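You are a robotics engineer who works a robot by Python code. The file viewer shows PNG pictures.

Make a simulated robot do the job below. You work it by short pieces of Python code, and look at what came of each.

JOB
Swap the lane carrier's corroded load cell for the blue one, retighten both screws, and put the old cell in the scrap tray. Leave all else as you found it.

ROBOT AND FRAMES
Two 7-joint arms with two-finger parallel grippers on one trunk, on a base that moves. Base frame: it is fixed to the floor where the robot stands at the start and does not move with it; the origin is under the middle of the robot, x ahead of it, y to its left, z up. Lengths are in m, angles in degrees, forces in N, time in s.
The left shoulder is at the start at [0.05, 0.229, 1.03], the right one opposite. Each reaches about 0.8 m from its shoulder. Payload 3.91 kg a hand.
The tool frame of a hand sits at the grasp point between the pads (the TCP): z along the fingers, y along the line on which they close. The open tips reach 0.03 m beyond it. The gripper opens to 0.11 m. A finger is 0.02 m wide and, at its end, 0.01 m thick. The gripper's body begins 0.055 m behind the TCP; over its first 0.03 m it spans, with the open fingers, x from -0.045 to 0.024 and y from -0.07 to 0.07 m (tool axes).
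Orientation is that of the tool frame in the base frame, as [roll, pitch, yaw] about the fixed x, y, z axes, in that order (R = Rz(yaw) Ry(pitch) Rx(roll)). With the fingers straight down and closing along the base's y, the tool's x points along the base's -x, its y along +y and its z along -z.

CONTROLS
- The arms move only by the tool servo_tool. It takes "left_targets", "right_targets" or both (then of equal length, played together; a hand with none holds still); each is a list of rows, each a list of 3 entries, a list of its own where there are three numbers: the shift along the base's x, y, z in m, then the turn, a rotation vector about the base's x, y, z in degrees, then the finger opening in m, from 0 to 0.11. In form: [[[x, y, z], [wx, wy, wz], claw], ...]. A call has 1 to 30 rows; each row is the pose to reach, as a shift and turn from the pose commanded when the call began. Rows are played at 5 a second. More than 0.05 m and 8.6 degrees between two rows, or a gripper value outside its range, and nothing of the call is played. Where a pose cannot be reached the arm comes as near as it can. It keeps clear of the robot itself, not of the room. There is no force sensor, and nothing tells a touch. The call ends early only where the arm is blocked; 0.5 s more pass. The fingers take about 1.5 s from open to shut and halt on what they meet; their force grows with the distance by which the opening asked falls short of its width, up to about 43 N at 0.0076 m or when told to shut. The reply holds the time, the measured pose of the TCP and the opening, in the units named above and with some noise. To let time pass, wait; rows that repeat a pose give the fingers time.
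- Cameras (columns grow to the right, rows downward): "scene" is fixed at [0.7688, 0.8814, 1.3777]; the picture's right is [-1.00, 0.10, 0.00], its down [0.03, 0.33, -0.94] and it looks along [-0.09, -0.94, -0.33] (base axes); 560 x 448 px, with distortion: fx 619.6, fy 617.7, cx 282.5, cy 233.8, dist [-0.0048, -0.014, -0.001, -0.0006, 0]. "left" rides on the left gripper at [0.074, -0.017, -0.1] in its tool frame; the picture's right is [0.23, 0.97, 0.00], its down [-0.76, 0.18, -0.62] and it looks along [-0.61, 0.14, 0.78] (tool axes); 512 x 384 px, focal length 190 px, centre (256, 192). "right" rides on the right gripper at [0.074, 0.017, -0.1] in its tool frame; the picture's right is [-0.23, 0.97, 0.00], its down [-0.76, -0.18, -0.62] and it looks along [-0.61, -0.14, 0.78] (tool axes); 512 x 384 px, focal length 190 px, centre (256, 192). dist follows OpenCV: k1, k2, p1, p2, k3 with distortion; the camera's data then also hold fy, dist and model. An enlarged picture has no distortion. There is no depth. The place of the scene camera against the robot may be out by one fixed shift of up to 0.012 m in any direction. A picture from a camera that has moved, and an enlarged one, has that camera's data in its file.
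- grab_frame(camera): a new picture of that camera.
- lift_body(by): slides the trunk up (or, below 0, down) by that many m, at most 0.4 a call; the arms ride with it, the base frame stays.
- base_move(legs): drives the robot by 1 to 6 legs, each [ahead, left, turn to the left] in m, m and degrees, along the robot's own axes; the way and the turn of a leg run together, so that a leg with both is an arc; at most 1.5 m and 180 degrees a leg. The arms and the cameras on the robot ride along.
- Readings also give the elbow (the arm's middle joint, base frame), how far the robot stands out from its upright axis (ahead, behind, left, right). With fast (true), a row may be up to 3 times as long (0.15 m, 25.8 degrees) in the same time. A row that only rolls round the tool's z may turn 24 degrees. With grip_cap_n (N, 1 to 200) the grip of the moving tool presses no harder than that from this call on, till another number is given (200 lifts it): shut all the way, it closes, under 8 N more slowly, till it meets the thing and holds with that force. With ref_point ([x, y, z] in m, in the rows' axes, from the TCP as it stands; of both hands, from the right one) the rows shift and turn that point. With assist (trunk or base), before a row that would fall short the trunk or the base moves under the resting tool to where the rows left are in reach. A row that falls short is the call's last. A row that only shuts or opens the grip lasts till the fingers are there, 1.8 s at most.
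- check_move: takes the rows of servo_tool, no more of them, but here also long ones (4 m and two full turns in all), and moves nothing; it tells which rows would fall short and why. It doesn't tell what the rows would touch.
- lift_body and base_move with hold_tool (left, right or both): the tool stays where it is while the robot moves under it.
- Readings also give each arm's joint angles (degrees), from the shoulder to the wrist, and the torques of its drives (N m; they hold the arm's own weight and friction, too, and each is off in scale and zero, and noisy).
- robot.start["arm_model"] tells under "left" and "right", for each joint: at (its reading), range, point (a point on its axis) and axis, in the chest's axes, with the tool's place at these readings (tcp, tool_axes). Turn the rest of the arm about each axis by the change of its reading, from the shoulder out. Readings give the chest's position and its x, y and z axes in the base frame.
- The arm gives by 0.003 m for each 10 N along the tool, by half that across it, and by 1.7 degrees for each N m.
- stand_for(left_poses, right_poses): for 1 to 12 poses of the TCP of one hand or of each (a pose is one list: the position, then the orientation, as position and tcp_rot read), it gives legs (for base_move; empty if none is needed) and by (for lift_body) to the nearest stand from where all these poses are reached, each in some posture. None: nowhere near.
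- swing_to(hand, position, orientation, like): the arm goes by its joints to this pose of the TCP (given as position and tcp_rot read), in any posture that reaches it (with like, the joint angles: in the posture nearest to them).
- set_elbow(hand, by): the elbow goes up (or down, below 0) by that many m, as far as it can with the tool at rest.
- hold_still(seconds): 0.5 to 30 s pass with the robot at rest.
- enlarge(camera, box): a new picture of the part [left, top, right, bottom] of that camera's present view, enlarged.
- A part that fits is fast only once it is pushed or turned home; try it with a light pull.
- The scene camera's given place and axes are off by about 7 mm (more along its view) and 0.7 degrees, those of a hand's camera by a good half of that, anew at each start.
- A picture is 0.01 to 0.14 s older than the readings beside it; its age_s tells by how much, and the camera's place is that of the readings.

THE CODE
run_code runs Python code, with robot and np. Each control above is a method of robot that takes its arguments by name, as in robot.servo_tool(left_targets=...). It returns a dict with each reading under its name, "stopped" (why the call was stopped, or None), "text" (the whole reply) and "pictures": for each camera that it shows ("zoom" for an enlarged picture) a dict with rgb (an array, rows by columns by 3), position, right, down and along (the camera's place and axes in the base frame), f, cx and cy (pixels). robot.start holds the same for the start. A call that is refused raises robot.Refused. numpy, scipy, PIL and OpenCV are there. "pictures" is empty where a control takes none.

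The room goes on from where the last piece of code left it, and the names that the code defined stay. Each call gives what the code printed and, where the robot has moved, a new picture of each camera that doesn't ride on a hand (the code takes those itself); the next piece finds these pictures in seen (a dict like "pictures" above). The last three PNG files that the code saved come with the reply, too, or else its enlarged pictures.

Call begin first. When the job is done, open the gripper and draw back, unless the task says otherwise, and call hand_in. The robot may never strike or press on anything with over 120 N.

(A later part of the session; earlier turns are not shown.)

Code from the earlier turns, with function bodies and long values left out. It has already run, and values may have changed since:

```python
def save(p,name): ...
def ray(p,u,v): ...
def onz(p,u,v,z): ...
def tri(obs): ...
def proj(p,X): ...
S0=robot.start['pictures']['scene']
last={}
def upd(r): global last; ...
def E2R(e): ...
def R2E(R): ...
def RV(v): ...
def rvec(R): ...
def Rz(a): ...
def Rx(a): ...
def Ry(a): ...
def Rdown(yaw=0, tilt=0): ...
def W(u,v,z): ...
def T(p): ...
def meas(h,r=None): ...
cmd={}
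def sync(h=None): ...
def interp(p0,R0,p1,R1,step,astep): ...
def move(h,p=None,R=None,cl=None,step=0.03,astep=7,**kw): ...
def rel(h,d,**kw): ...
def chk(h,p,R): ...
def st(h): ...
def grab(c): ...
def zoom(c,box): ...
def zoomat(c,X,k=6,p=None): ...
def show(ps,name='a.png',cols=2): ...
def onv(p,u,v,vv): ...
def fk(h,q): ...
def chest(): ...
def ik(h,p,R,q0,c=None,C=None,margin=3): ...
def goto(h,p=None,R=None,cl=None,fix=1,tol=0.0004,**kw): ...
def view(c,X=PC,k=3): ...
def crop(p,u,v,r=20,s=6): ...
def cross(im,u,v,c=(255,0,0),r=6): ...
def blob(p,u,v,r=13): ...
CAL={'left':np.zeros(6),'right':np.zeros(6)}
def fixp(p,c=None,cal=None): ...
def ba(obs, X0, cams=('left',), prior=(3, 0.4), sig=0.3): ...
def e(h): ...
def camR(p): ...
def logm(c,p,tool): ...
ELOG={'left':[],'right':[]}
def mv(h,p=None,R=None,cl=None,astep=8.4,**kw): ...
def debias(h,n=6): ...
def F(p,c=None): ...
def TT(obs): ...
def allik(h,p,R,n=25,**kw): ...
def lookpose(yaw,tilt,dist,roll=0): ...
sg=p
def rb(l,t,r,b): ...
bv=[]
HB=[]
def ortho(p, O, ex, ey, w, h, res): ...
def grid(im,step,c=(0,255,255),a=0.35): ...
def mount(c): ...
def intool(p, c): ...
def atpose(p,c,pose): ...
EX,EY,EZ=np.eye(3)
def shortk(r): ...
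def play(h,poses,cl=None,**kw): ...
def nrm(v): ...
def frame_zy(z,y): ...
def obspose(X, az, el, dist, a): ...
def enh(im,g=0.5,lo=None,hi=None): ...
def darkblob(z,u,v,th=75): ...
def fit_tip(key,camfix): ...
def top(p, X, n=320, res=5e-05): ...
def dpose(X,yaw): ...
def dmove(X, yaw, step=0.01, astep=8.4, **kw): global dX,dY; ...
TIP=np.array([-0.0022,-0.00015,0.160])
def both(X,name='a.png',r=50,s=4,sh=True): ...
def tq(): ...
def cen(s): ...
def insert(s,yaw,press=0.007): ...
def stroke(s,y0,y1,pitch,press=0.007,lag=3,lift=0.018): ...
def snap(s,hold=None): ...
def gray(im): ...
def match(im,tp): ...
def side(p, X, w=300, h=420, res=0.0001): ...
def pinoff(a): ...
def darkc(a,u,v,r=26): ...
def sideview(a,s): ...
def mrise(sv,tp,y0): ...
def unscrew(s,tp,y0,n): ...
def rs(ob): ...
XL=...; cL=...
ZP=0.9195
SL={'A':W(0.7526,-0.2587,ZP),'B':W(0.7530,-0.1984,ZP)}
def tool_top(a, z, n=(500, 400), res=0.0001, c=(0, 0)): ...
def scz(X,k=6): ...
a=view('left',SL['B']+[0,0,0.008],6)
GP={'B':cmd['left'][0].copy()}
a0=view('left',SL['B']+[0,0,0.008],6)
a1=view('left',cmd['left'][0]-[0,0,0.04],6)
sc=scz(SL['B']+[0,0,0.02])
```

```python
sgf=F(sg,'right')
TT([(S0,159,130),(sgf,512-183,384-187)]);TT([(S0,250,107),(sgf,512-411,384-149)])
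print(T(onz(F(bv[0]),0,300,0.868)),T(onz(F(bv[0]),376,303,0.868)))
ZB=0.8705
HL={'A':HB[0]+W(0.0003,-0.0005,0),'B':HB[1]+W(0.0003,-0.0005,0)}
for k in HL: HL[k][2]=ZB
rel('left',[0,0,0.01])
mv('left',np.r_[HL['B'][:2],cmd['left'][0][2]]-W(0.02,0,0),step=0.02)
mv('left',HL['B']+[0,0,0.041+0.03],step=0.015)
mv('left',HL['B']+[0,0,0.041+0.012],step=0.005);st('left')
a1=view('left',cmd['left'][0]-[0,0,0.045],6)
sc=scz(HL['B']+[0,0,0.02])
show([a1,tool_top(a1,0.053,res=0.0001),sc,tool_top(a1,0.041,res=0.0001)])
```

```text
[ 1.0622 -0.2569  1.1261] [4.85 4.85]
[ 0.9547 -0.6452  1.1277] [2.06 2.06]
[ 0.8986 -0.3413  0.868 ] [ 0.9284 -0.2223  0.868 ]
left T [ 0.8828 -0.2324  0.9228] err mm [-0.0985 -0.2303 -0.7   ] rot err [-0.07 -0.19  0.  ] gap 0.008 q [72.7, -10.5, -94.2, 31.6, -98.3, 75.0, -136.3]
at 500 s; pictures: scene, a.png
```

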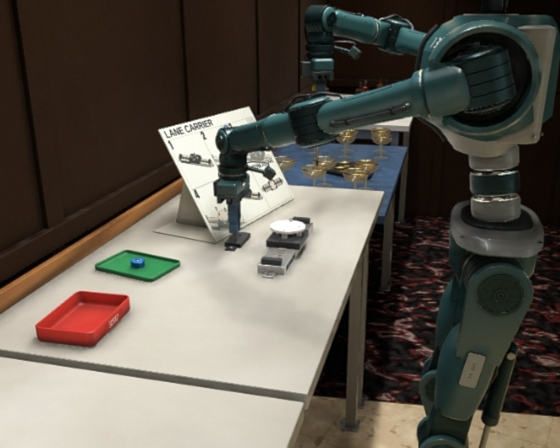

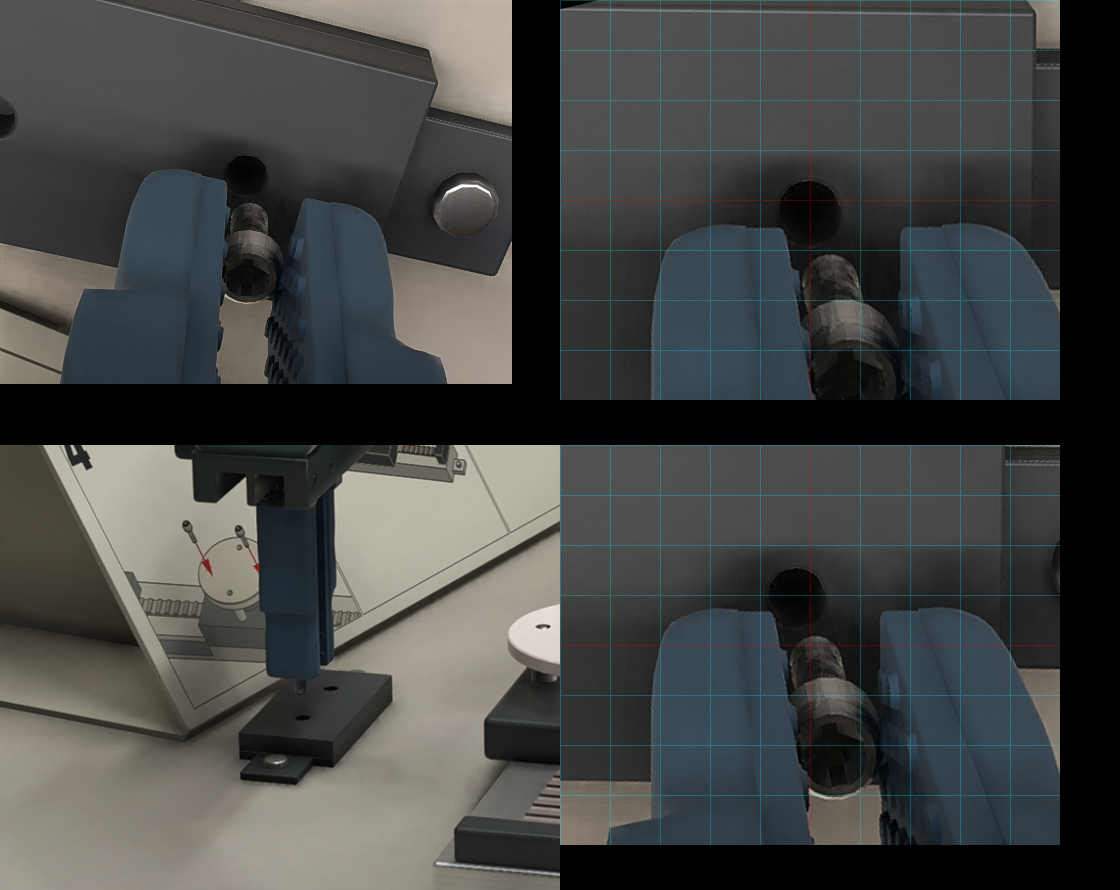

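```python
PB=HL['B']+W(-0.0003,-0.0003,0)
mv('left',PB+[0,0,0.041+0.002],step=0.003);st('left')
a1=view('left',cmd['left'][0]-[0,0,0.04],6);s1=scz(HL['B']+[0,0,0.01])
show([tool_top(a1,0.043,res=0.00006),crop(s1,*proj(s1,HL['B']+W(-0.007,0,0.005)),r=50,s=4)])
```

```text
left T [ 0.8806 -0.2317  0.914 ] err mm [-1.6162  1.3537  0.5   ] rot err [-0.   0.  -0.1] gap 0.008 q [71.7, -11.0, -94.6, 30.3, -98.6, 74.0, -136.8]
at 501 s; pictures: scene, a.png
```

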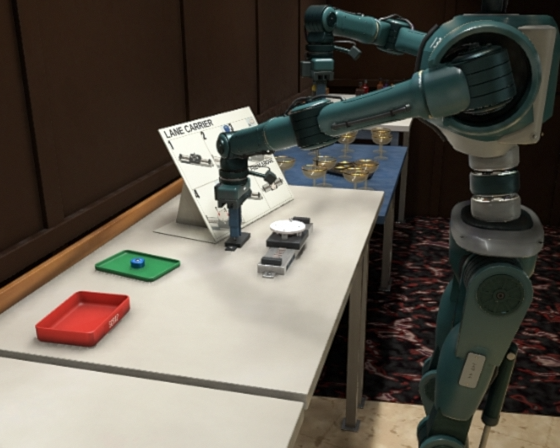

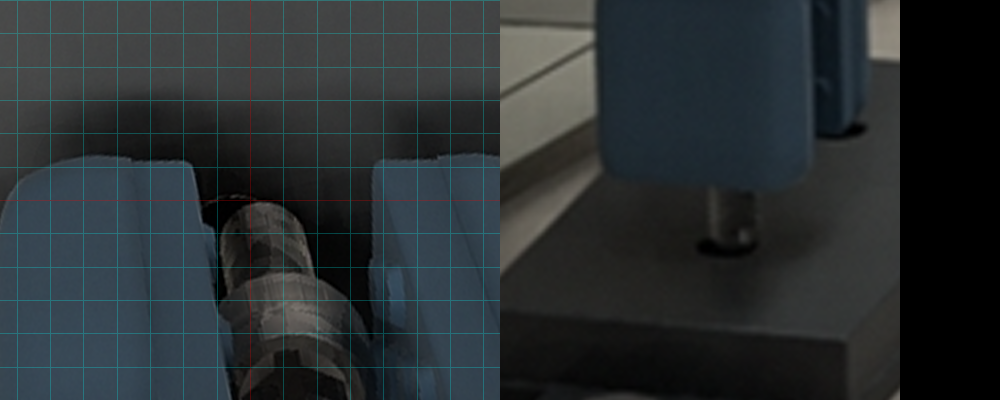

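```python
def mouth(X,z):
    a1=view('left',cmd['left'][0]-[0,0,0.04],6);s1=scz(X+[0,0,0.01])
    im=ortho(intool(a1,'left'),np.array([0,0,z]),EY,-EX,400,400,0.00005)
    return [grid(enh(im,0.6),40,a=0.15),enh(crop(s1,*proj(s1,X+W(-0.007,0,0.005)),r=40,s=5),0.7)]
rel('left',W(0.0003,-0.0011,0));st('left')
show(mouth(HL['B'],0.043))
```

```text
left T [ 0.8805 -0.2323  0.9134] err mm [-1.8357  1.891  -0.1   ] rot err [-0.   0.  -0.1] gap 0.008 q [71.7, -11.5, -94.5, 29.6, -98.5, 74.0, -137.1]
at 502 s; pictures: scene, a.png
```

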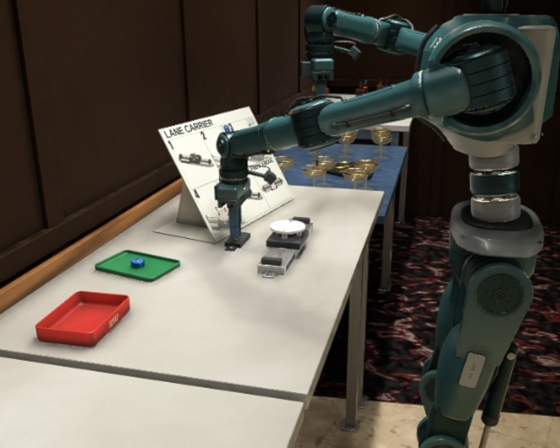

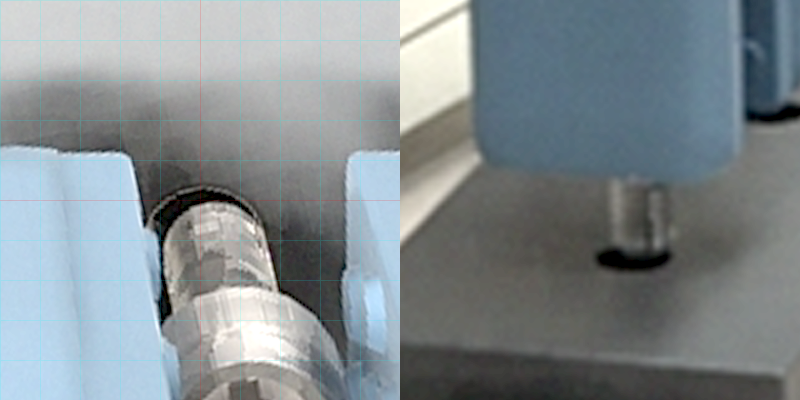

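```python
rel('left',W(0.0005,-0.0002,0))
ims=[]
for d in (0.002,0.003,0.004):
    rel('left',[0,0,-d],step=0.001);print(e('left'),last['left_joint torques']);ims+=[mouth(HL['B'],0.030)]
show([x[0] for x in ims]+[x[1] for x in ims],'a.png',3)
```

```text
[-0.31  0.15  0.4  -0.1  -0.2  -0.  ] [15.6, -3.16, 2.97, 0.78, -0.14, -0.06, -0.06]
[-0.95  0.46 -0.3  -0.1  -0.1  -0.  ] [16.4, -2.49, 3.21, 0.74, -0.04, 0.04, -0.05]
[-0.73  0.75  1.    0.1  -0.1   0.1 ] [15.45, -3.24, 3.14, 0.19, 0.0, -0.13, -0.14]
at 505 s; pictures: scene, a.png
```

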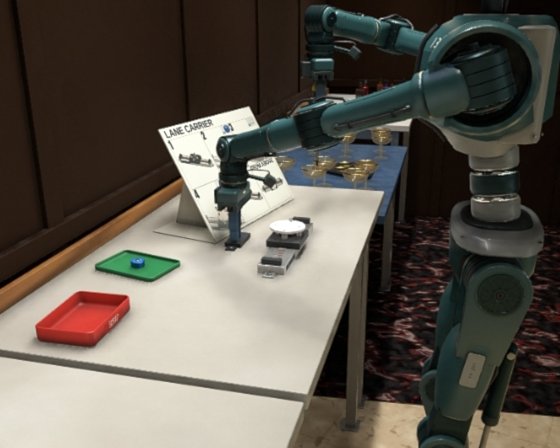

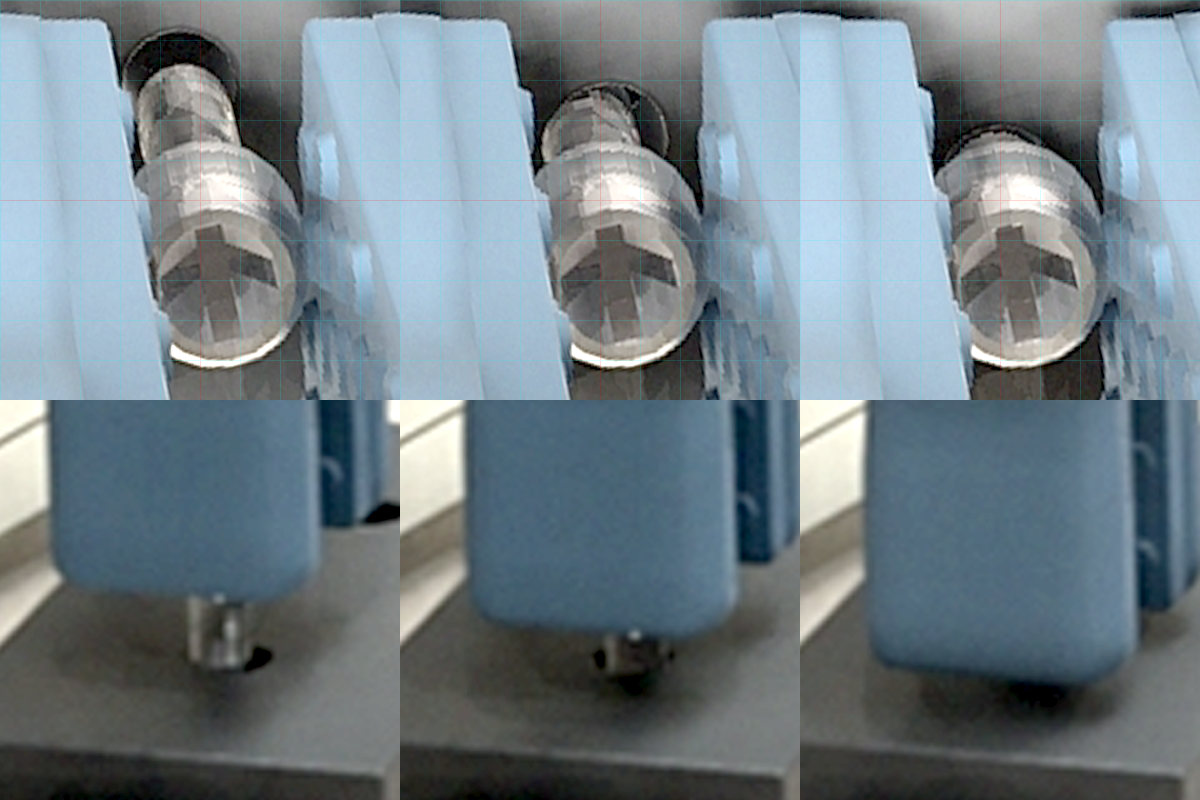

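```python
rel('left',[0,0,-0.002],step=0.001);print(e('left'),T(cmd['left'][0]))
PARK={'B':cmd['left'][0].copy()}
mv('left',cl=0.018);upd(robot.hold_still(seconds=0.5))
m1=mouth(HL['B'],0.030)
rel('left',[0,0,0.02],step=0.005)
m2=mouth(HL['B'],0.050)
show(m1+m2)
print(chk('left',HL['A']+[0,0,0.031],Rdown(0)),last['trunk travel left (down, up)'])
```

```text
[-0.7   0.65  3.    0.1  -0.1   0.1 ] [ 0.8833 -0.2337  0.9025]
left hand would fall short: row 1 (row 1: joint 2 at its end (1 is at the shoulder); short by 0.013 m and 0.0 degrees; the last pose is in reach with the trunk moved by -0.05 m; with assist the robot looks for a place from which the rows are in reach) [-0.502, 0.001]
at 508 s; pictures: scene, a.png
```

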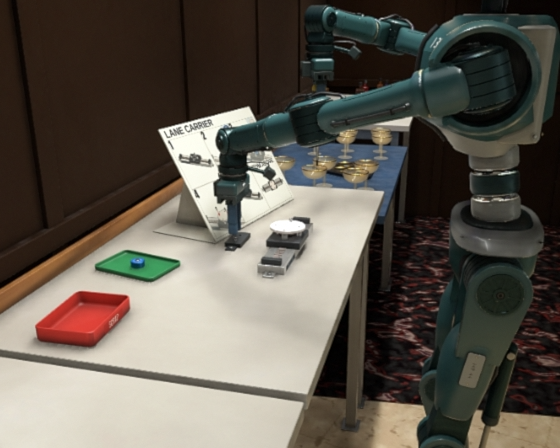

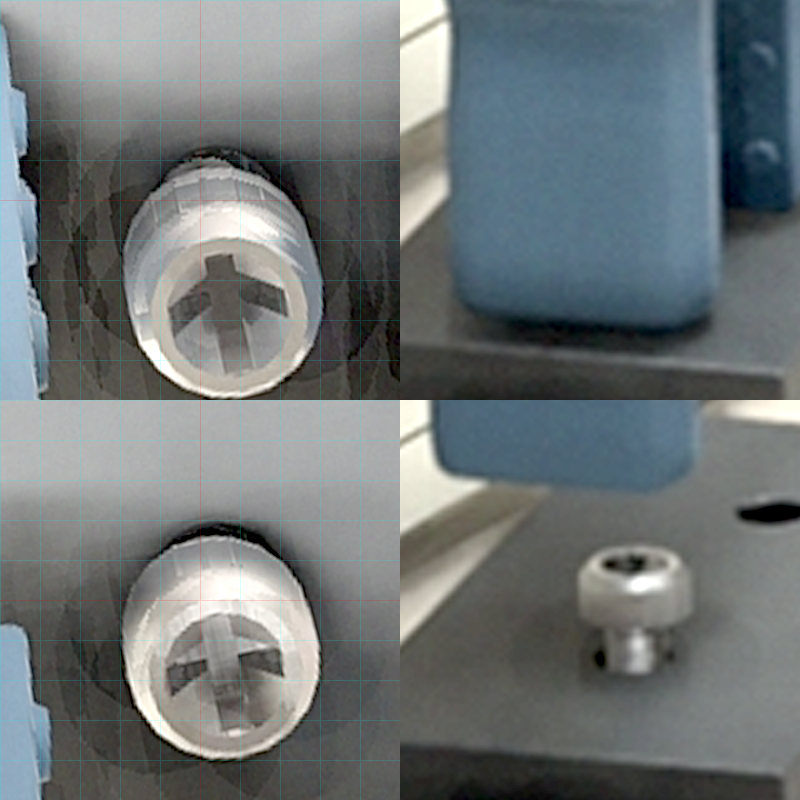

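```python
mv('left',cmd['left'][0]+[0,0,0.05]);mv('left',W(0.78,-0.2,1.0),Rdown(0))
S=grab('scene')
for uv in [(413,95),(450,225),(449,290),(428,350),(420,400),(428,440)]:
    print(uv,onv(S,*uv,-0.2),onv(S,*uv,-0.1))
print(last['text'])
show([zoom('scene',[300,170,560,448])])
```

```text
(413, 95) [ 0.4809 -0.2     1.2257] [ 0.4772 -0.1     1.2375]
(450, 225) [ 0.3856 -0.2     0.9582] [ 0.3894 -0.1     0.9908]
(449, 290) [ 0.3745 -0.2     0.8085] [ 0.3792 -0.1     0.8527]
(428, 350) [ 0.4074 -0.2     0.6541] [ 0.4095 -0.1     0.7104]
(420, 400) [ 0.4153 -0.2     0.5182] [ 0.4167 -0.1     0.585 ]
(428, 440) [ 0.3882 -0.2     0.4088] [ 0.3918 -0.1     0.4841]
time: 510.3
left_position: [0.6698, -0.4447, 1.001]
left_tcp_rot: [-180.0, 0.3, 160.8]
left_finger_gap: 0.018
left_joint angles: [80.4, 13.3, -94.4, 85.8, -99.2, 82.6, -106.6]
left_joint torques: [14.55, -1.43, 6.82, 0.41, 0.05, 0.05, -0.14]
left_elbow: [0.6632, -0.1436, 1.2324]
right_position: [0.5385, -0.6351, 1.1806]
right_tcp_rot: [179.8, 0.2, -178.9]
right_finger_gap: 0.0287
right_joint angles: [101.3, 55.6, -86.7, 116.4, 101.5, -98.1, 41.6]
right_joint torques: [8.92, -2.17, 7.62, -0.28, 0.03, 0.1, -0.07]
right_elbow: [0.3086, -0.8216, 1.3256]
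left joints allow a turn about the tool's z of: [60.0, -290.0]
trunk travel left (down, up): [-0.502, 0.001]
robot x, y, heading: [0.2398, -0.2956, -18.9]
stands out: [0.501, 0.295, 0.339, 0.535]
chest position: [0.2382, -0.2969, 1.2847]
chest axes: [[0.9447, -0.3278, 0.0], [0.3278, 0.9447, 0.0001], [0.0, -0.0001, 1.0]]
at 510 s; pictures: scene, a.png
```

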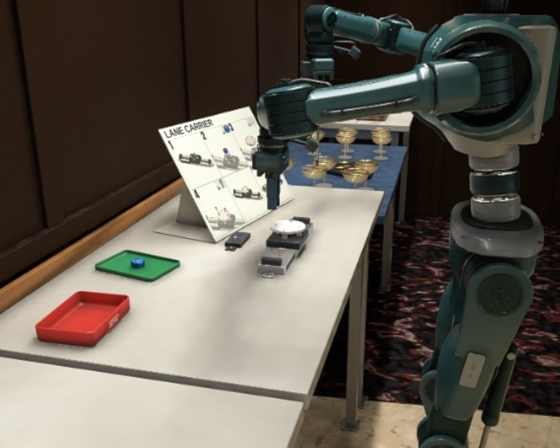

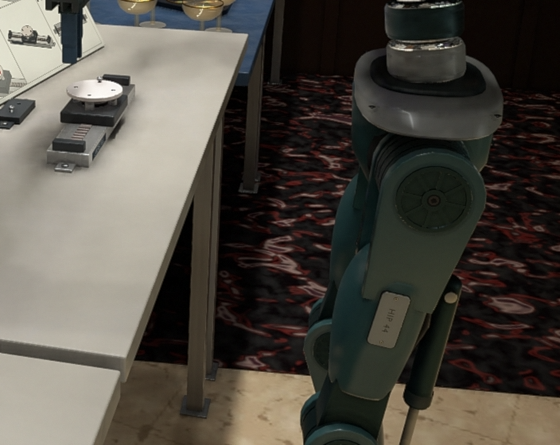

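```python
mv('left',W(0.68,-0.17,1.04),Rdown(0))
dmove(W(0.66,-0.56,1.03),0,step=0.025)
r=upd(robot.base_move(legs=[[0.11,0,0]]));print(r['text']);sync();ELOG['left'].clear();ELOG['right'].clear()
dX=cmd['right'][0]+cmd['right'][1]@TIP;dY=0.;print(T(dX))
for d in (1.03,1.02,1.01,1.0,0.995,0.99,0.985,0.98): mv('left',SL['A']+[0,0,d-ZP],Rdown(0))
debias('left',7);mv('left',SL['A']+[0,0,0.06],Rdown(0));st('left')
a=view('left',W(0.7528,-0.24,ZP),3.5)
im=grid(top(F(a),W(0.7528,-0.2286,ZP),700,0.00014),10/0.14,a=0.25)
show([im])
```

```text
time: 515.1
left_position: [0.6867, -0.4187, 1.0422]
left_tcp_rot: [-179.9, 0.2, 160.8]
left_finger_gap: 0.018
left_joint angles: [83.2, 22.9, -93.2, 113.4, -98.2, 87.2, -89.2]
left_joint torques: [12.62, -0.5, 6.36, 0.68, -0.07, -0.07, -0.08]
left_elbow: [0.7744, -0.1312, 1.2491]
right_position: [0.5379, -0.7816, 1.1918]
right_tcp_rot: [179.8, 0.1, 161.0]
right_finger_gap: 0.0287
right_joint angles: [102.0, 83.6, -82.7, 122.6, 101.9, -105.2, 40.6]
right_joint torques: [5.28, -2.09, 7.21, -0.14, -0.02, 0.16, -0.08]
right_elbow: [0.2642, -0.8695, 1.2986]
trunk travel left (down, up): [-0.505, -0.002]
robot x, y, heading: [0.3406, -0.3359, -19.2]
stands out: [0.407, 0.295, 0.385, 0.598]
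chest position: [0.3414, -0.3311, 1.2857]
chest axes: [[0.9447, -0.3278, 0.0005], [0.3278, 0.9447, 0.0001], [-0.0004, 0.0001, 1.0]]
[ 0.7685 -0.5595  1.0318]
debias left 7 [ 3.08  0.6  -0.37 -0.1  -0.14  0.1 ] [0.62 0.63 0.61 0.   0.05 0.  ]
left T [ 0.7521 -0.2593  0.9801] err mm [-0.7005 -0.3936  0.6   ] rot err [-0.16 -0.16  0.1 ] gap 0.018 q [76.7, 5.1, -99.2, 102.9, -105.5, 83.2, -80.2]
at 522 s; pictures: scene, a.png
```

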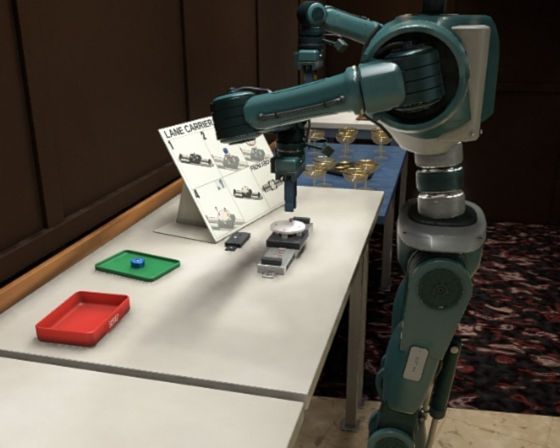

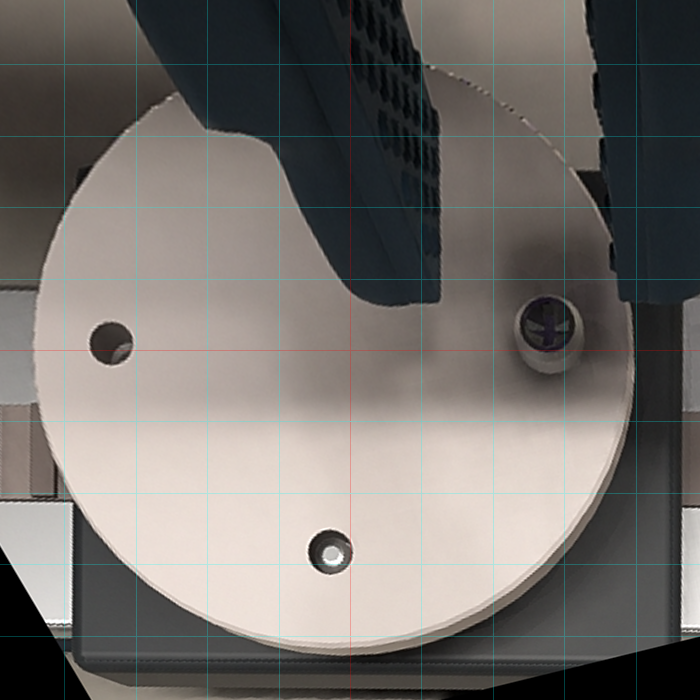

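```python
DB=W(0.0003,0.0027,0)
mv('left',SL['A']+DB+[0,0,0.042],step=0.005,cl=0.02)
mv('left',SL['A']+DB+[0,0,0.033],step=0.003);st('left')
a=view('left',SL['A']+DB+[0,0,0.008],6)
show([tool_top(a,0.033-0.0085,res=0.00007),scz(SL['A'])])
```

```text
left T [ 0.753  -0.256   0.9519] err mm [ 0.1239 -0.0427 -0.6   ] rot err [0.25 0.12 0.1 ] gap 0.0198 q [74.4, 5.0, -101.6, 100.7, -107.7, 80.8, -81.4]
at 524 s; pictures: scene, a.png
```

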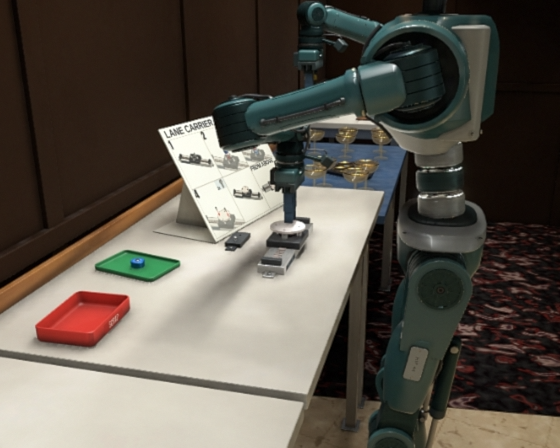

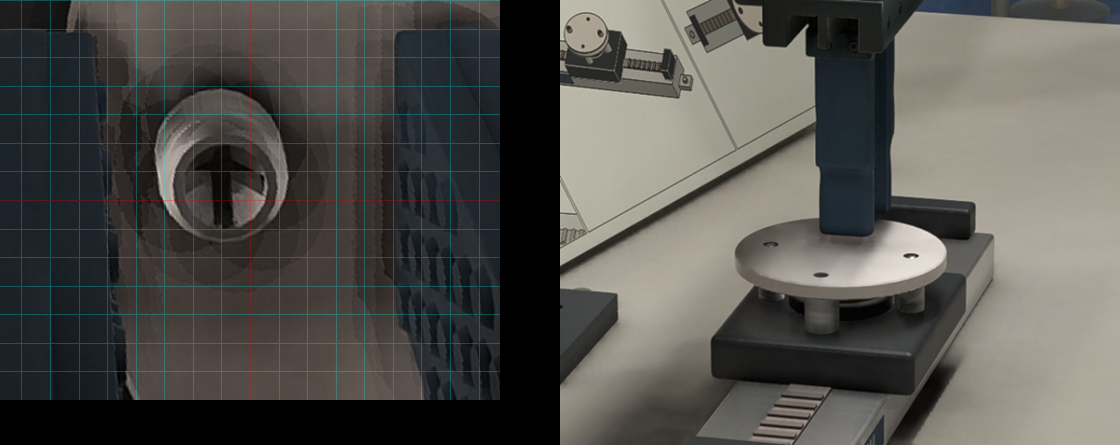

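```python
rel('left',W(-0.0012,-0.0018,0));st('left')
a=view('left',SL['A']+[0,0,0.008],6)
mv('left',cl=0.013);mv('left',cl=0.0,grip_cap_n=12);upd(robot.hold_still(seconds=0.8));st('left')
GP['A']=cmd['left'][0].copy()
a0=view('left',SL['A']+[0,0,0.008],6)
rel('left',[0,0,0.003],step=0.001);st('left')
a1=view('left',SL['A']+[0,0,0.011],6)
show([tool_top(x,0.0245,n=(360,400),res=0.00007) for x in (a,a0,a1)],'a.png',3)
```

```text
left T [ 0.7529 -0.2576  0.9512] err mm [ 1.1514 -0.2404 -1.3   ] rot err [0.35 0.09 0.1 ] gap 0.0198 q [74.3, 4.7, -101.6, 100.7, -107.7, 80.9, -81.1]
left T [ 0.753  -0.2577  0.9512] err mm [ 1.2514 -0.3404 -1.3   ] rot err [0.16 0.16 0.1 ] gap 0.0082 q [74.3, 4.8, -101.6, 100.7, -107.7, 80.9, -81.2]
left T [ 0.7524 -0.2588  0.9552] err mm [ 0.3514 -1.1404 -0.3   ] rot err [0.16 0.16 0.1 ] gap 0.0082 q [74.6, 4.8, -101.3, 100.9, -107.4, 81.2, -81.1]
at 528 s; pictures: scene, a.png
```

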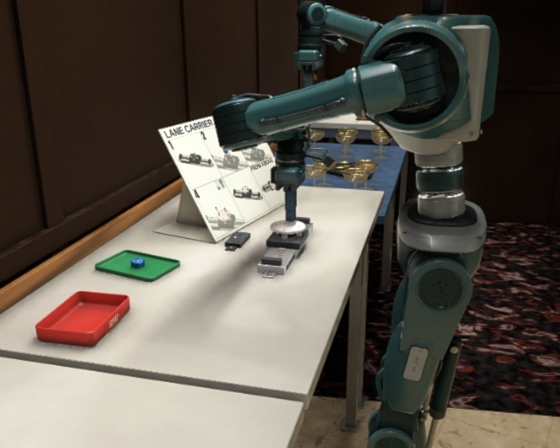

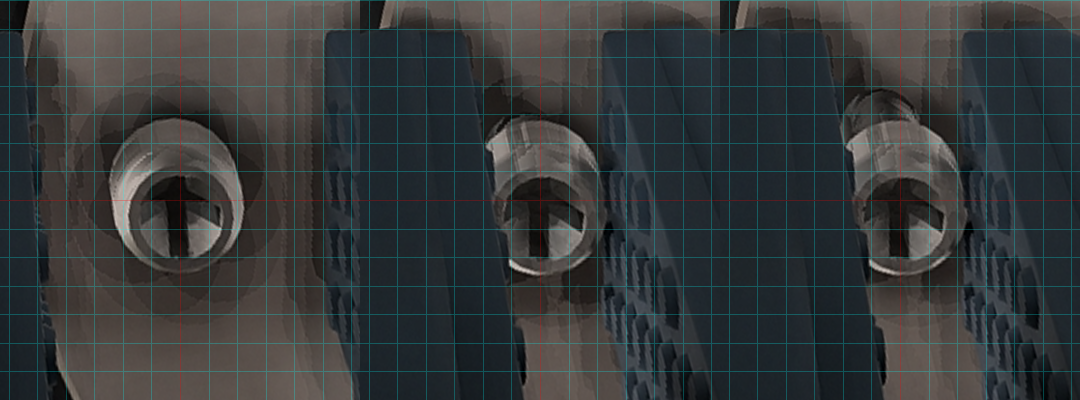

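```python
rel('left',[0,0,0.012],step=0.002);rel('left',[0,0,0.022],step=0.005)
mv('left',np.r_[HL['A'][:2],cmd['left'][0][2]]-W(0.02,0,0),step=0.02)
mv('left',HL['A']+[0,0,0.041+0.03],step=0.015)
mv('left',HL['A']+[0,0,0.041+0.012],step=0.005);st('left')
a1=view('left',cmd['left'][0]-[0,0,0.045],6)
sc=scz(HL['A']+[0,0,0.02])
show([tool_top(a1,0.053,res=0.0001),tool_top(a1,0.041,res=0.0001),sc])
```

```text
left T [ 0.8828 -0.2699  0.9244] err mm [ 0.0582 -1.464   0.9   ] rot err [0.42 0.28 0.1 ] gap 0.0082 q [73.1, -1.8, -99.4, 67.6, -102.5, 76.1, -107.7]
at 534 s; pictures: scene, a.png
```

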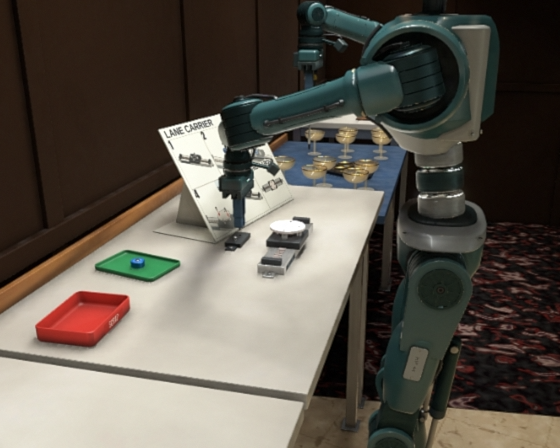

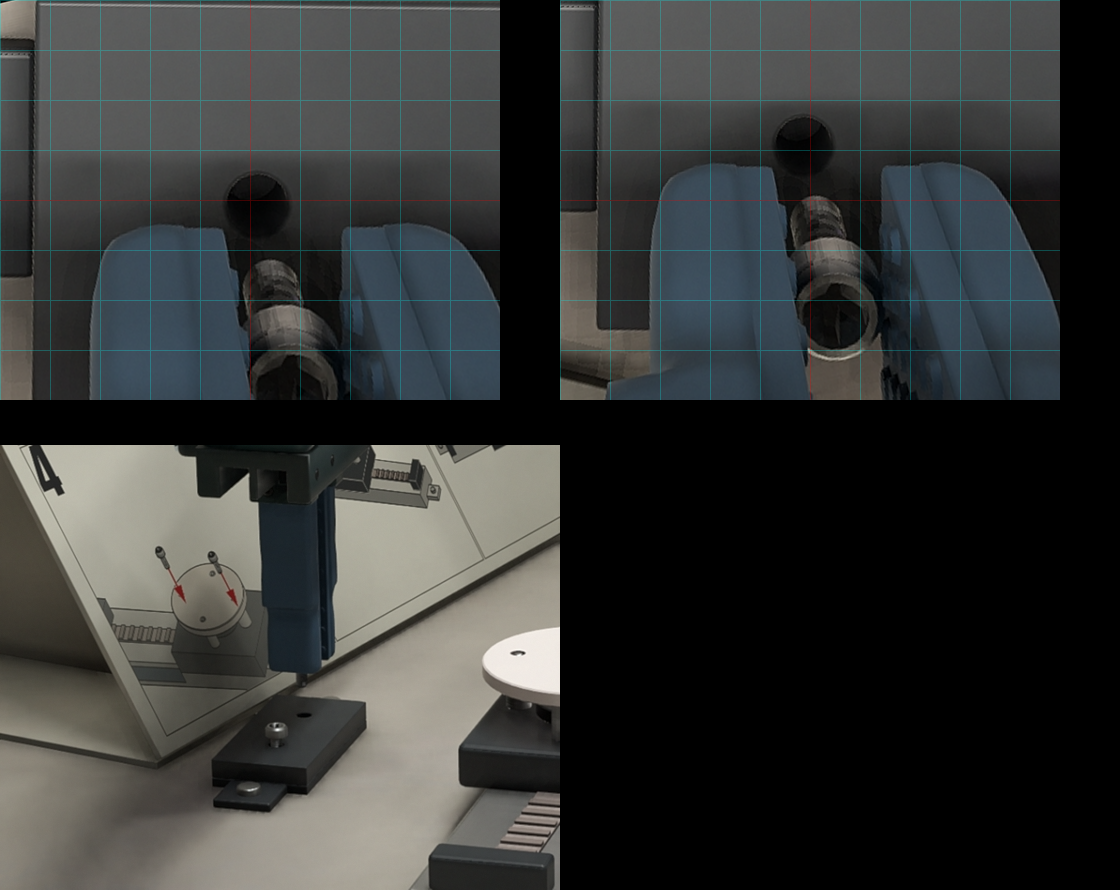

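```python
mv('left',HL['A']+W(-0.0008,0.0002,0)+[0,0,0.041+0.002],step=0.003);st('left')
show(mouth(HL['A'],0.0425))
```

```text
left T [ 0.8824 -0.2698  0.9135] err mm [ 0.3472 -1.7171 -0.    ] rot err [ 0.44  0.06 -0.1 ] gap 0.0082 q [72.1, -2.3, -100.0, 66.4, -103.0, 75.0, -108.1]
at 536 s; pictures: scene, a.png
```

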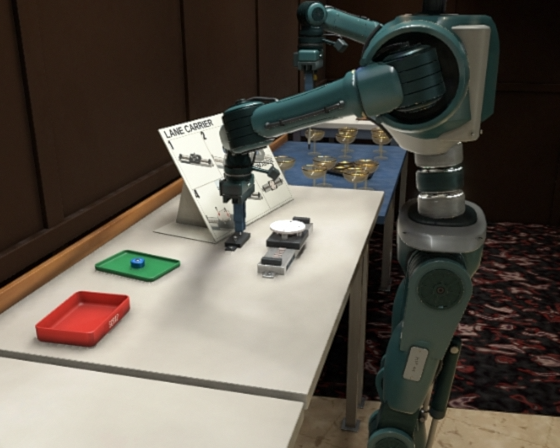

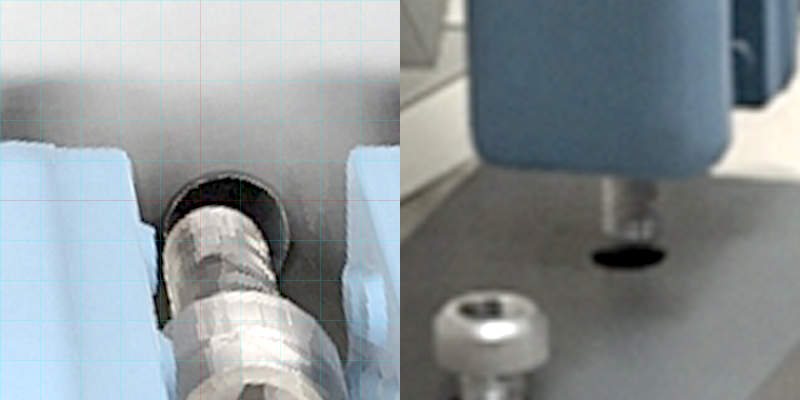

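```python
rel('left',W(0,0.001,0))
ims=[mouth(HL['A'],0.030)]
for d in (0.003,0.003,0.0035):
    rel('left',[0,0,-d],step=0.001);print(e('left'),last['left_joint torques']);ims+=[mouth(HL['A'],0.030)]
show([x[0][:,50:350] for x in ims]+[x[1][:,50:350] for x in ims],'a.png',4)
```

```text
[-0.29 -1.54 -1.6   0.3   0.2   0.1 ] [14.08, -1.88, 5.65, 1.11, -0.1, -0.02, -0.08]
[-1.21 -1.34  0.3   0.3   0.3   0.1 ] [14.11, -2.15, 5.59, 0.95, -0.08, -0.12, -0.1]
[-0.22  0.39  0.4   0.2   0.2   0.1 ] [13.35, -3.14, 5.39, 0.88, -0.08, -0.17, -0.06]
at 539 s; pictures: scene, a.png
```

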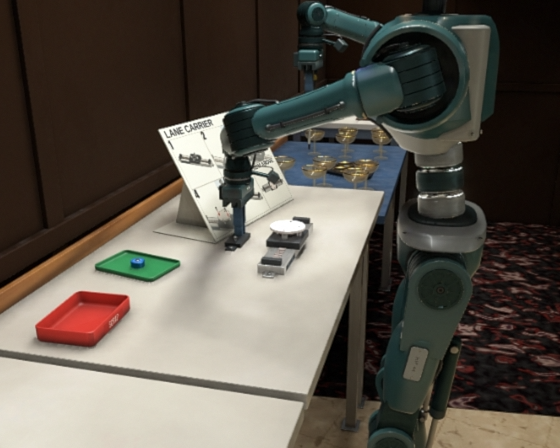

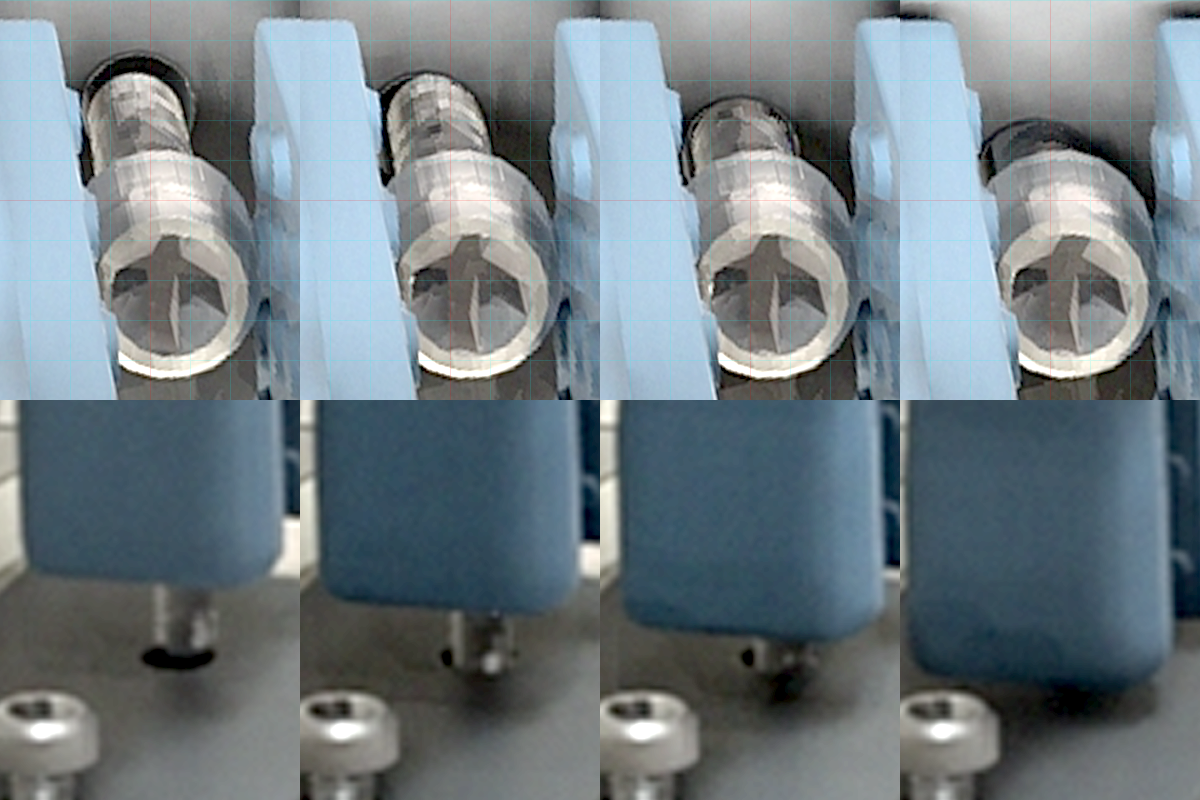

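```python
PARK['A']=cmd['left'][0].copy()
mv('left',cl=0.018);upd(robot.hold_still(seconds=0.5))
rel('left',[0,0,0.025],step=0.005);s1=scz(HL['A'])
rel('left',[0,0,0.06]);
PCL=W(0.7525,-0.2278,ZP)
mv('left',PCL+[0,0,0.075],Rdown(0),cl=0.104)
mv('left',PCL+[0,0,0.05],step=0.008);st('left')
a=view('left',PCL,2.2)
show([s1,tool_top(a,0.05,n=(700,560),res=0.0002)])
```

```text
left T [ 0.7537 -0.2277  0.9689] err mm [ 1.181  -0.2901 -0.6   ] rot err [ 0.41 -0.04  0.1 ] gap 0.104 q [76.0, 10.4, -100.5, 106.9, -107.0, 82.2, -81.2]
at 545 s; pictures: scene, a.png
```

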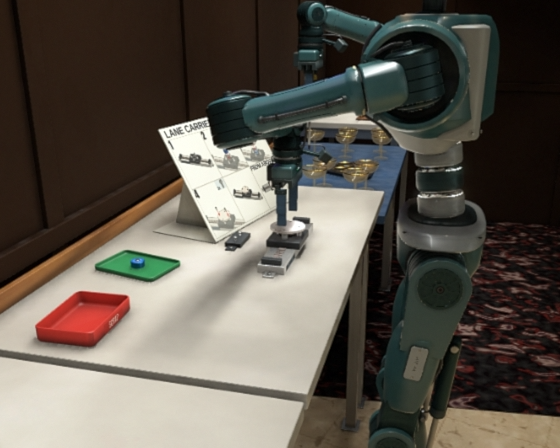

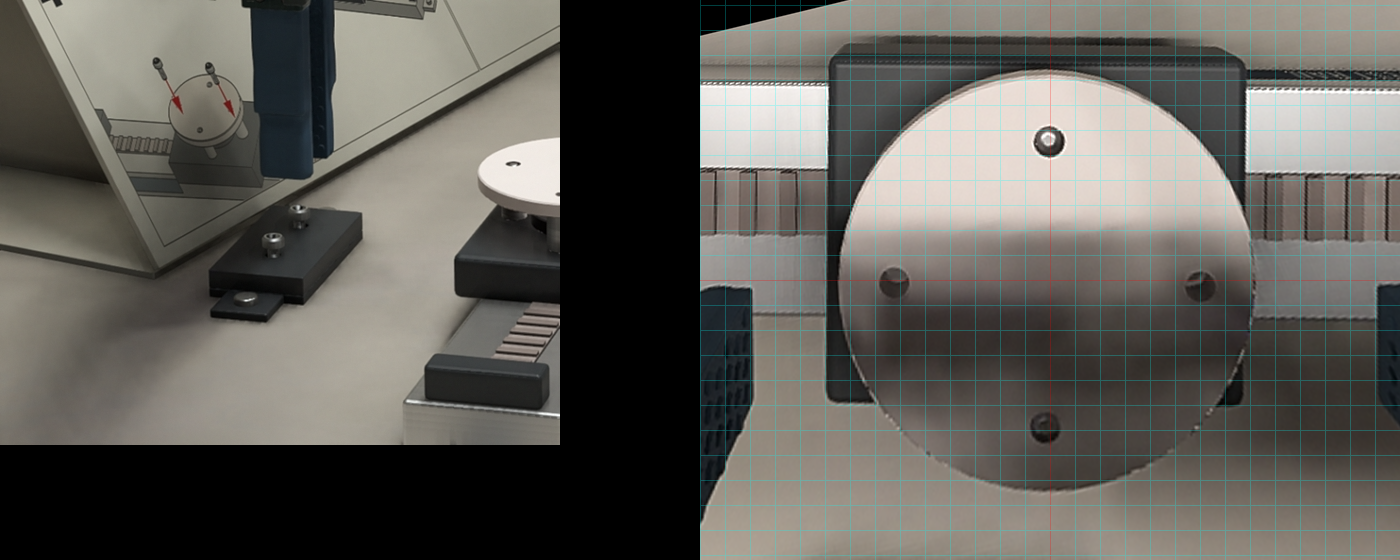

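```python
PCL=PCL+W(0.0003,-0.0006,0)
mv('left',PCL+[0,0,0.025],step=0.005,cl=0.094);st('left')
a=view('left',PCL,1.8)
sc=scz(PCL)
show([tool_top(a,0.025,n=(600,500),res=0.0002),crop(sc,*proj(sc,PCL+W(-0.007,0.02,-0.003)),r=125,s=2)])
```

```text
left T [ 0.7516 -0.229   0.9449] err mm [-1.3039 -0.2246  0.4   ] rot err [ 0.51 -0.07  0.1 ] gap 0.0952 q [73.7, 9.9, -102.7, 104.9, -109.6, 80.1, -81.6]
at 547 s; pictures: scene, a.png
```

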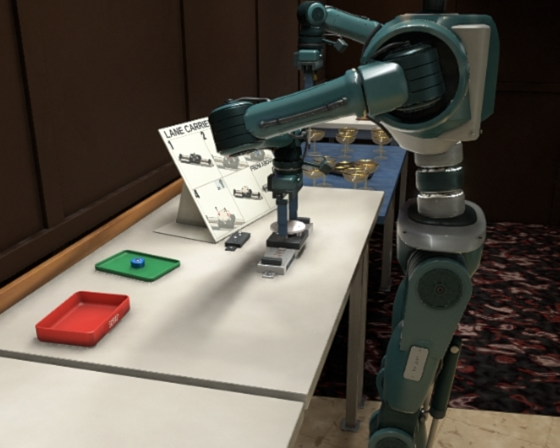

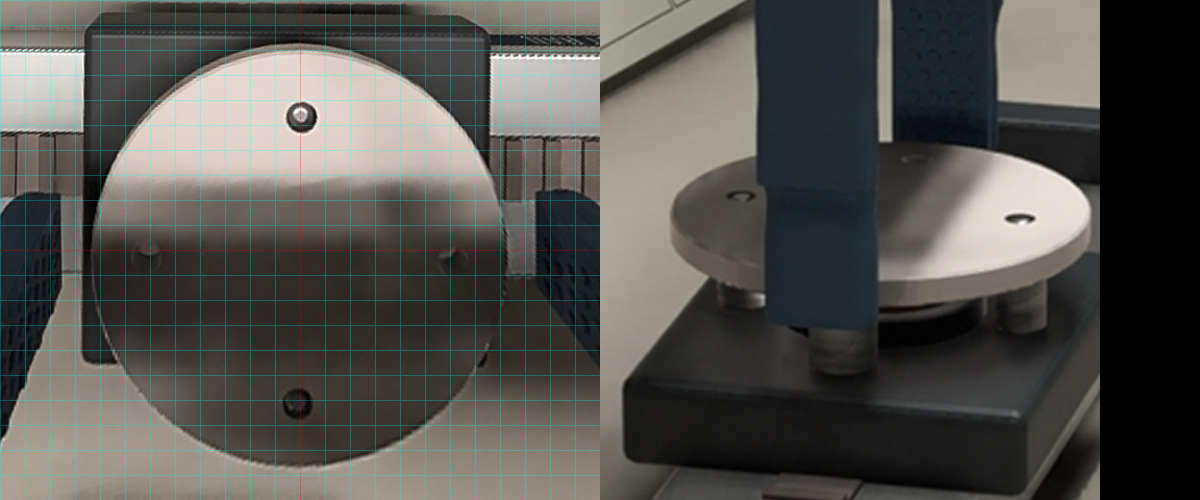

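```python
mv('left',cl=0.087);mv('left',cl=0.0,grip_cap_n=20);upd(robot.hold_still(seconds=0.8));st('left')
GP['plate']=cmd['left'][0].copy()
pl0=view('left',PCL,1.8)
rel('left',[0,0,0.008],step=0.001);st('left')
rel('left',[0,0,0.022],step=0.004)
pl1=view('left',PCL+[0,0,0.03],1.8);sc=scz(PCL)
show([tool_top(pl0,0.025,n=(560,500),res=0.0002),tool_top(pl1,0.025,n=(560,500),res=0.0002),sc])
```

```text
left T [ 0.7519 -0.2291  0.945 ] err mm [-1.1039 -0.3246  0.5   ] rot err [ 0.19 -0.07 -0.  ] gap 0.0806 q [73.8, 10.0, -102.7, 105.0, -109.8, 80.0, -81.6]
left T [ 0.7528 -0.2302  0.9517] err mm [-0.6039 -1.7246 -0.8   ] rot err [ 0.19 -0.07  0.1 ] gap 0.0806 q [74.4, 10.0, -102.1, 105.5, -108.9, 80.6, -81.4]
at 553 s; pictures: scene, a.png
```

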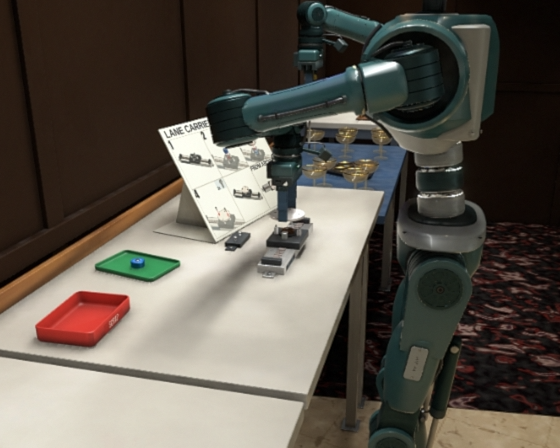

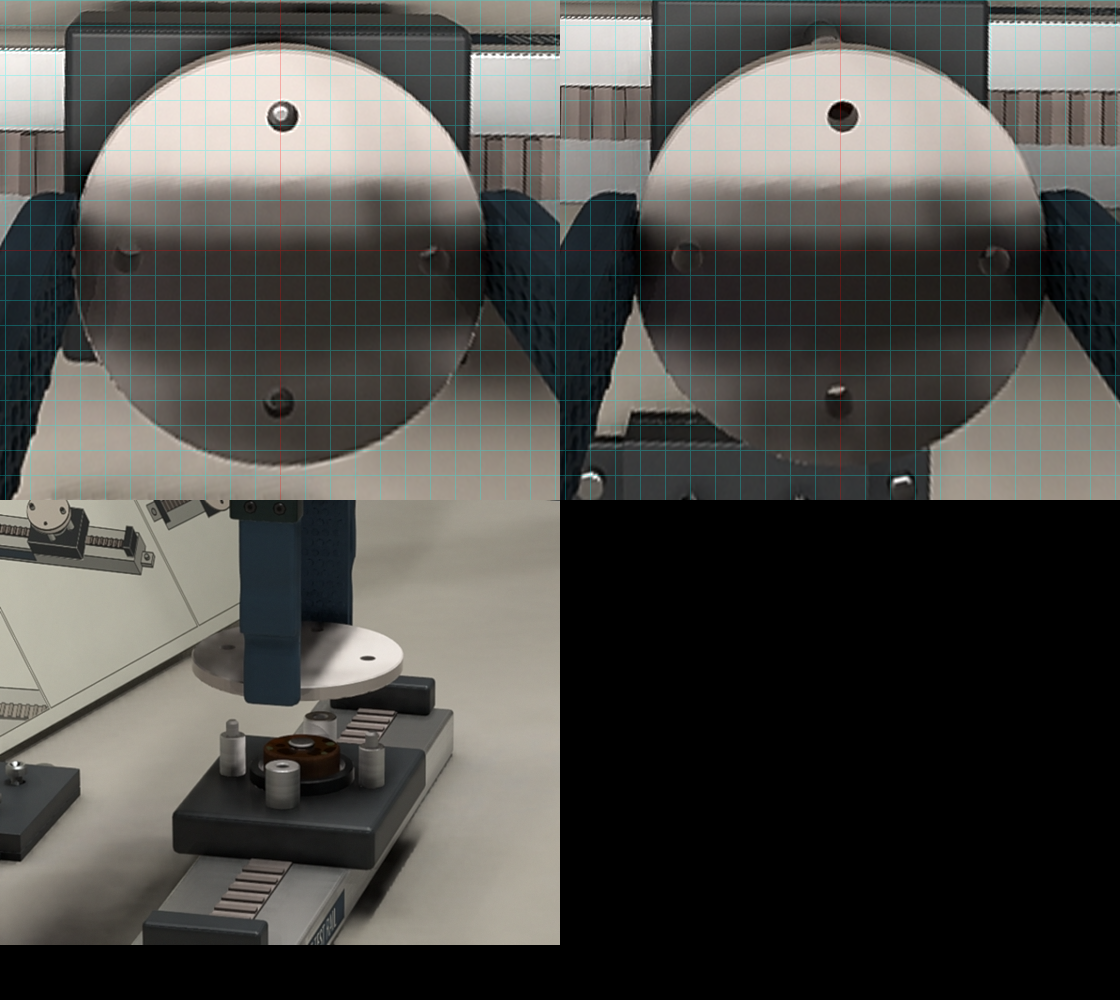

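```python
PT=W(0.83,0.04,0)
rel('left',[0,0,0.02])
mv('left',PT+[0,0,0.99],step=0.02)
mv('left',PT+[0,0,0.905],step=0.012)
for z in np.arange(0.896,0.8855,-0.001):
    mv('left',PT+[0,0,z],step=0.003);print(round(z,4),e('left'),last['left_joint torques'])
    if e('left')[2]>2.2: break
sc=scz(PT+[0,0,0.87]);a=view('left',PT+[0,0,0.862],1.8)
show([sc,tool_top(a,0.025,n=(560,500),res=0.0002)])
```

```text
0.896 [ 0.22  0.05 -0.5   0.3   0.    0.1 ] [10.96, 0.69, 5.65, 1.09, -0.07, -0.12, -0.1]
0.895 [ 0.11 -1.15  0.5   0.3   0.    0.1 ] [11.16, 0.84, 5.7, 1.21, -0.12, -0.11, -0.11]
0.894 [ 0.94 -1.71 -1.1   0.3   0.    0.1 ] [11.2, 0.68, 5.8, 1.17, -0.12, -0.12, -0.11]
0.893 [ 0.85 -1.74 -0.1   0.3  -0.    0.  ] [11.55, 0.97, 5.87, 1.45, -0.04, -0.03, -0.11]
0.892 [ 1.21 -0.35  0.    0.2  -0.   -0.  ] [11.28, 0.74, 5.71, 1.1, -0.13, -0.1, -0.09]
0.891 [ 0.81 -1.02 -0.5   0.2  -0.   -0.  ] [11.14, 0.88, 5.68, 1.19, -0.13, -0.13, -0.12]
0.89 [ 0.81 -1.02  0.4   0.3  -0.    0.  ] [10.34, 0.66, 5.14, 0.68, -0.17, -0.17, -0.07]
0.889 [ 0.49 -1.34  1.3   0.6  -0.   -0.  ] [9.06, 0.36, 4.47, 0.84, 0.08, -0.21, -0.02]
0.888 [ 0.49 -1.34  2.3   0.6  -0.   -0.  ] [9.03, 0.38, 4.28, 0.58, 0.04, -0.41, -0.14]
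at 563 s; pictures: scene, a.png
```

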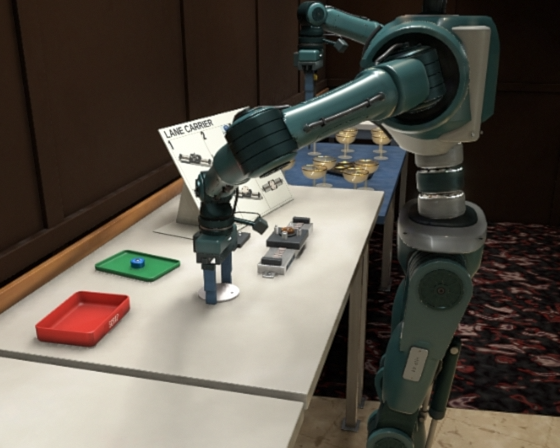

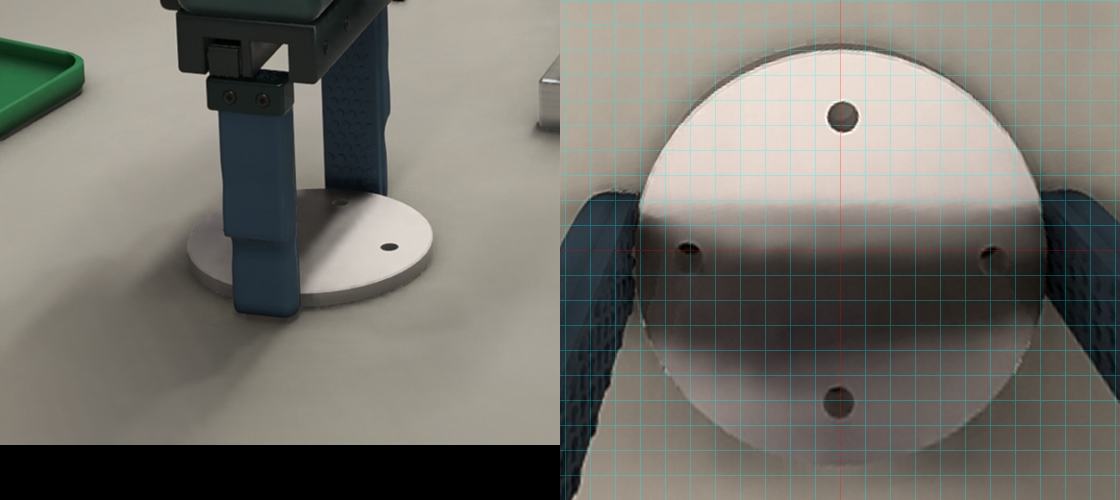

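```python
mv('left',PT+[0,0,0.891]);GP['plate_t']=cmd['left'][0].copy()
mv('left',cl=0.10);upd(robot.hold_still(seconds=0.4))
rel('left',[0,0,0.02],step=0.005);rel('left',[0,0,0.08],cl=0.06)
cv=[]
for yaw,z in ((0,0.99),(45,0.975),(135,0.975),(225,0.975)):
    mv('left',np.r_[PCL[:2],z],Rdown(yaw),cl=0.06);cv.append(view('left',PCL-[0,0,0.01],3))
sc=scz(PCL)
show(cv,'a.png');show([crop(sc,*proj(sc,PCL+W(-0.007,0,-0.012)),r=100,s=4)],'b.png')
```

```text
Traceback (most recent call last):
  File "code72", line 3, in <module>
    mv('left',cl=0.10);upd(robot.hold_still(seconds=0.4))
                           ~~~~~~~~~~~~~~~~^^^^^^^^^^^^^
Refused: 0.4 is not a number from 0.5 to 30
at 564 s; pictures: scene
```

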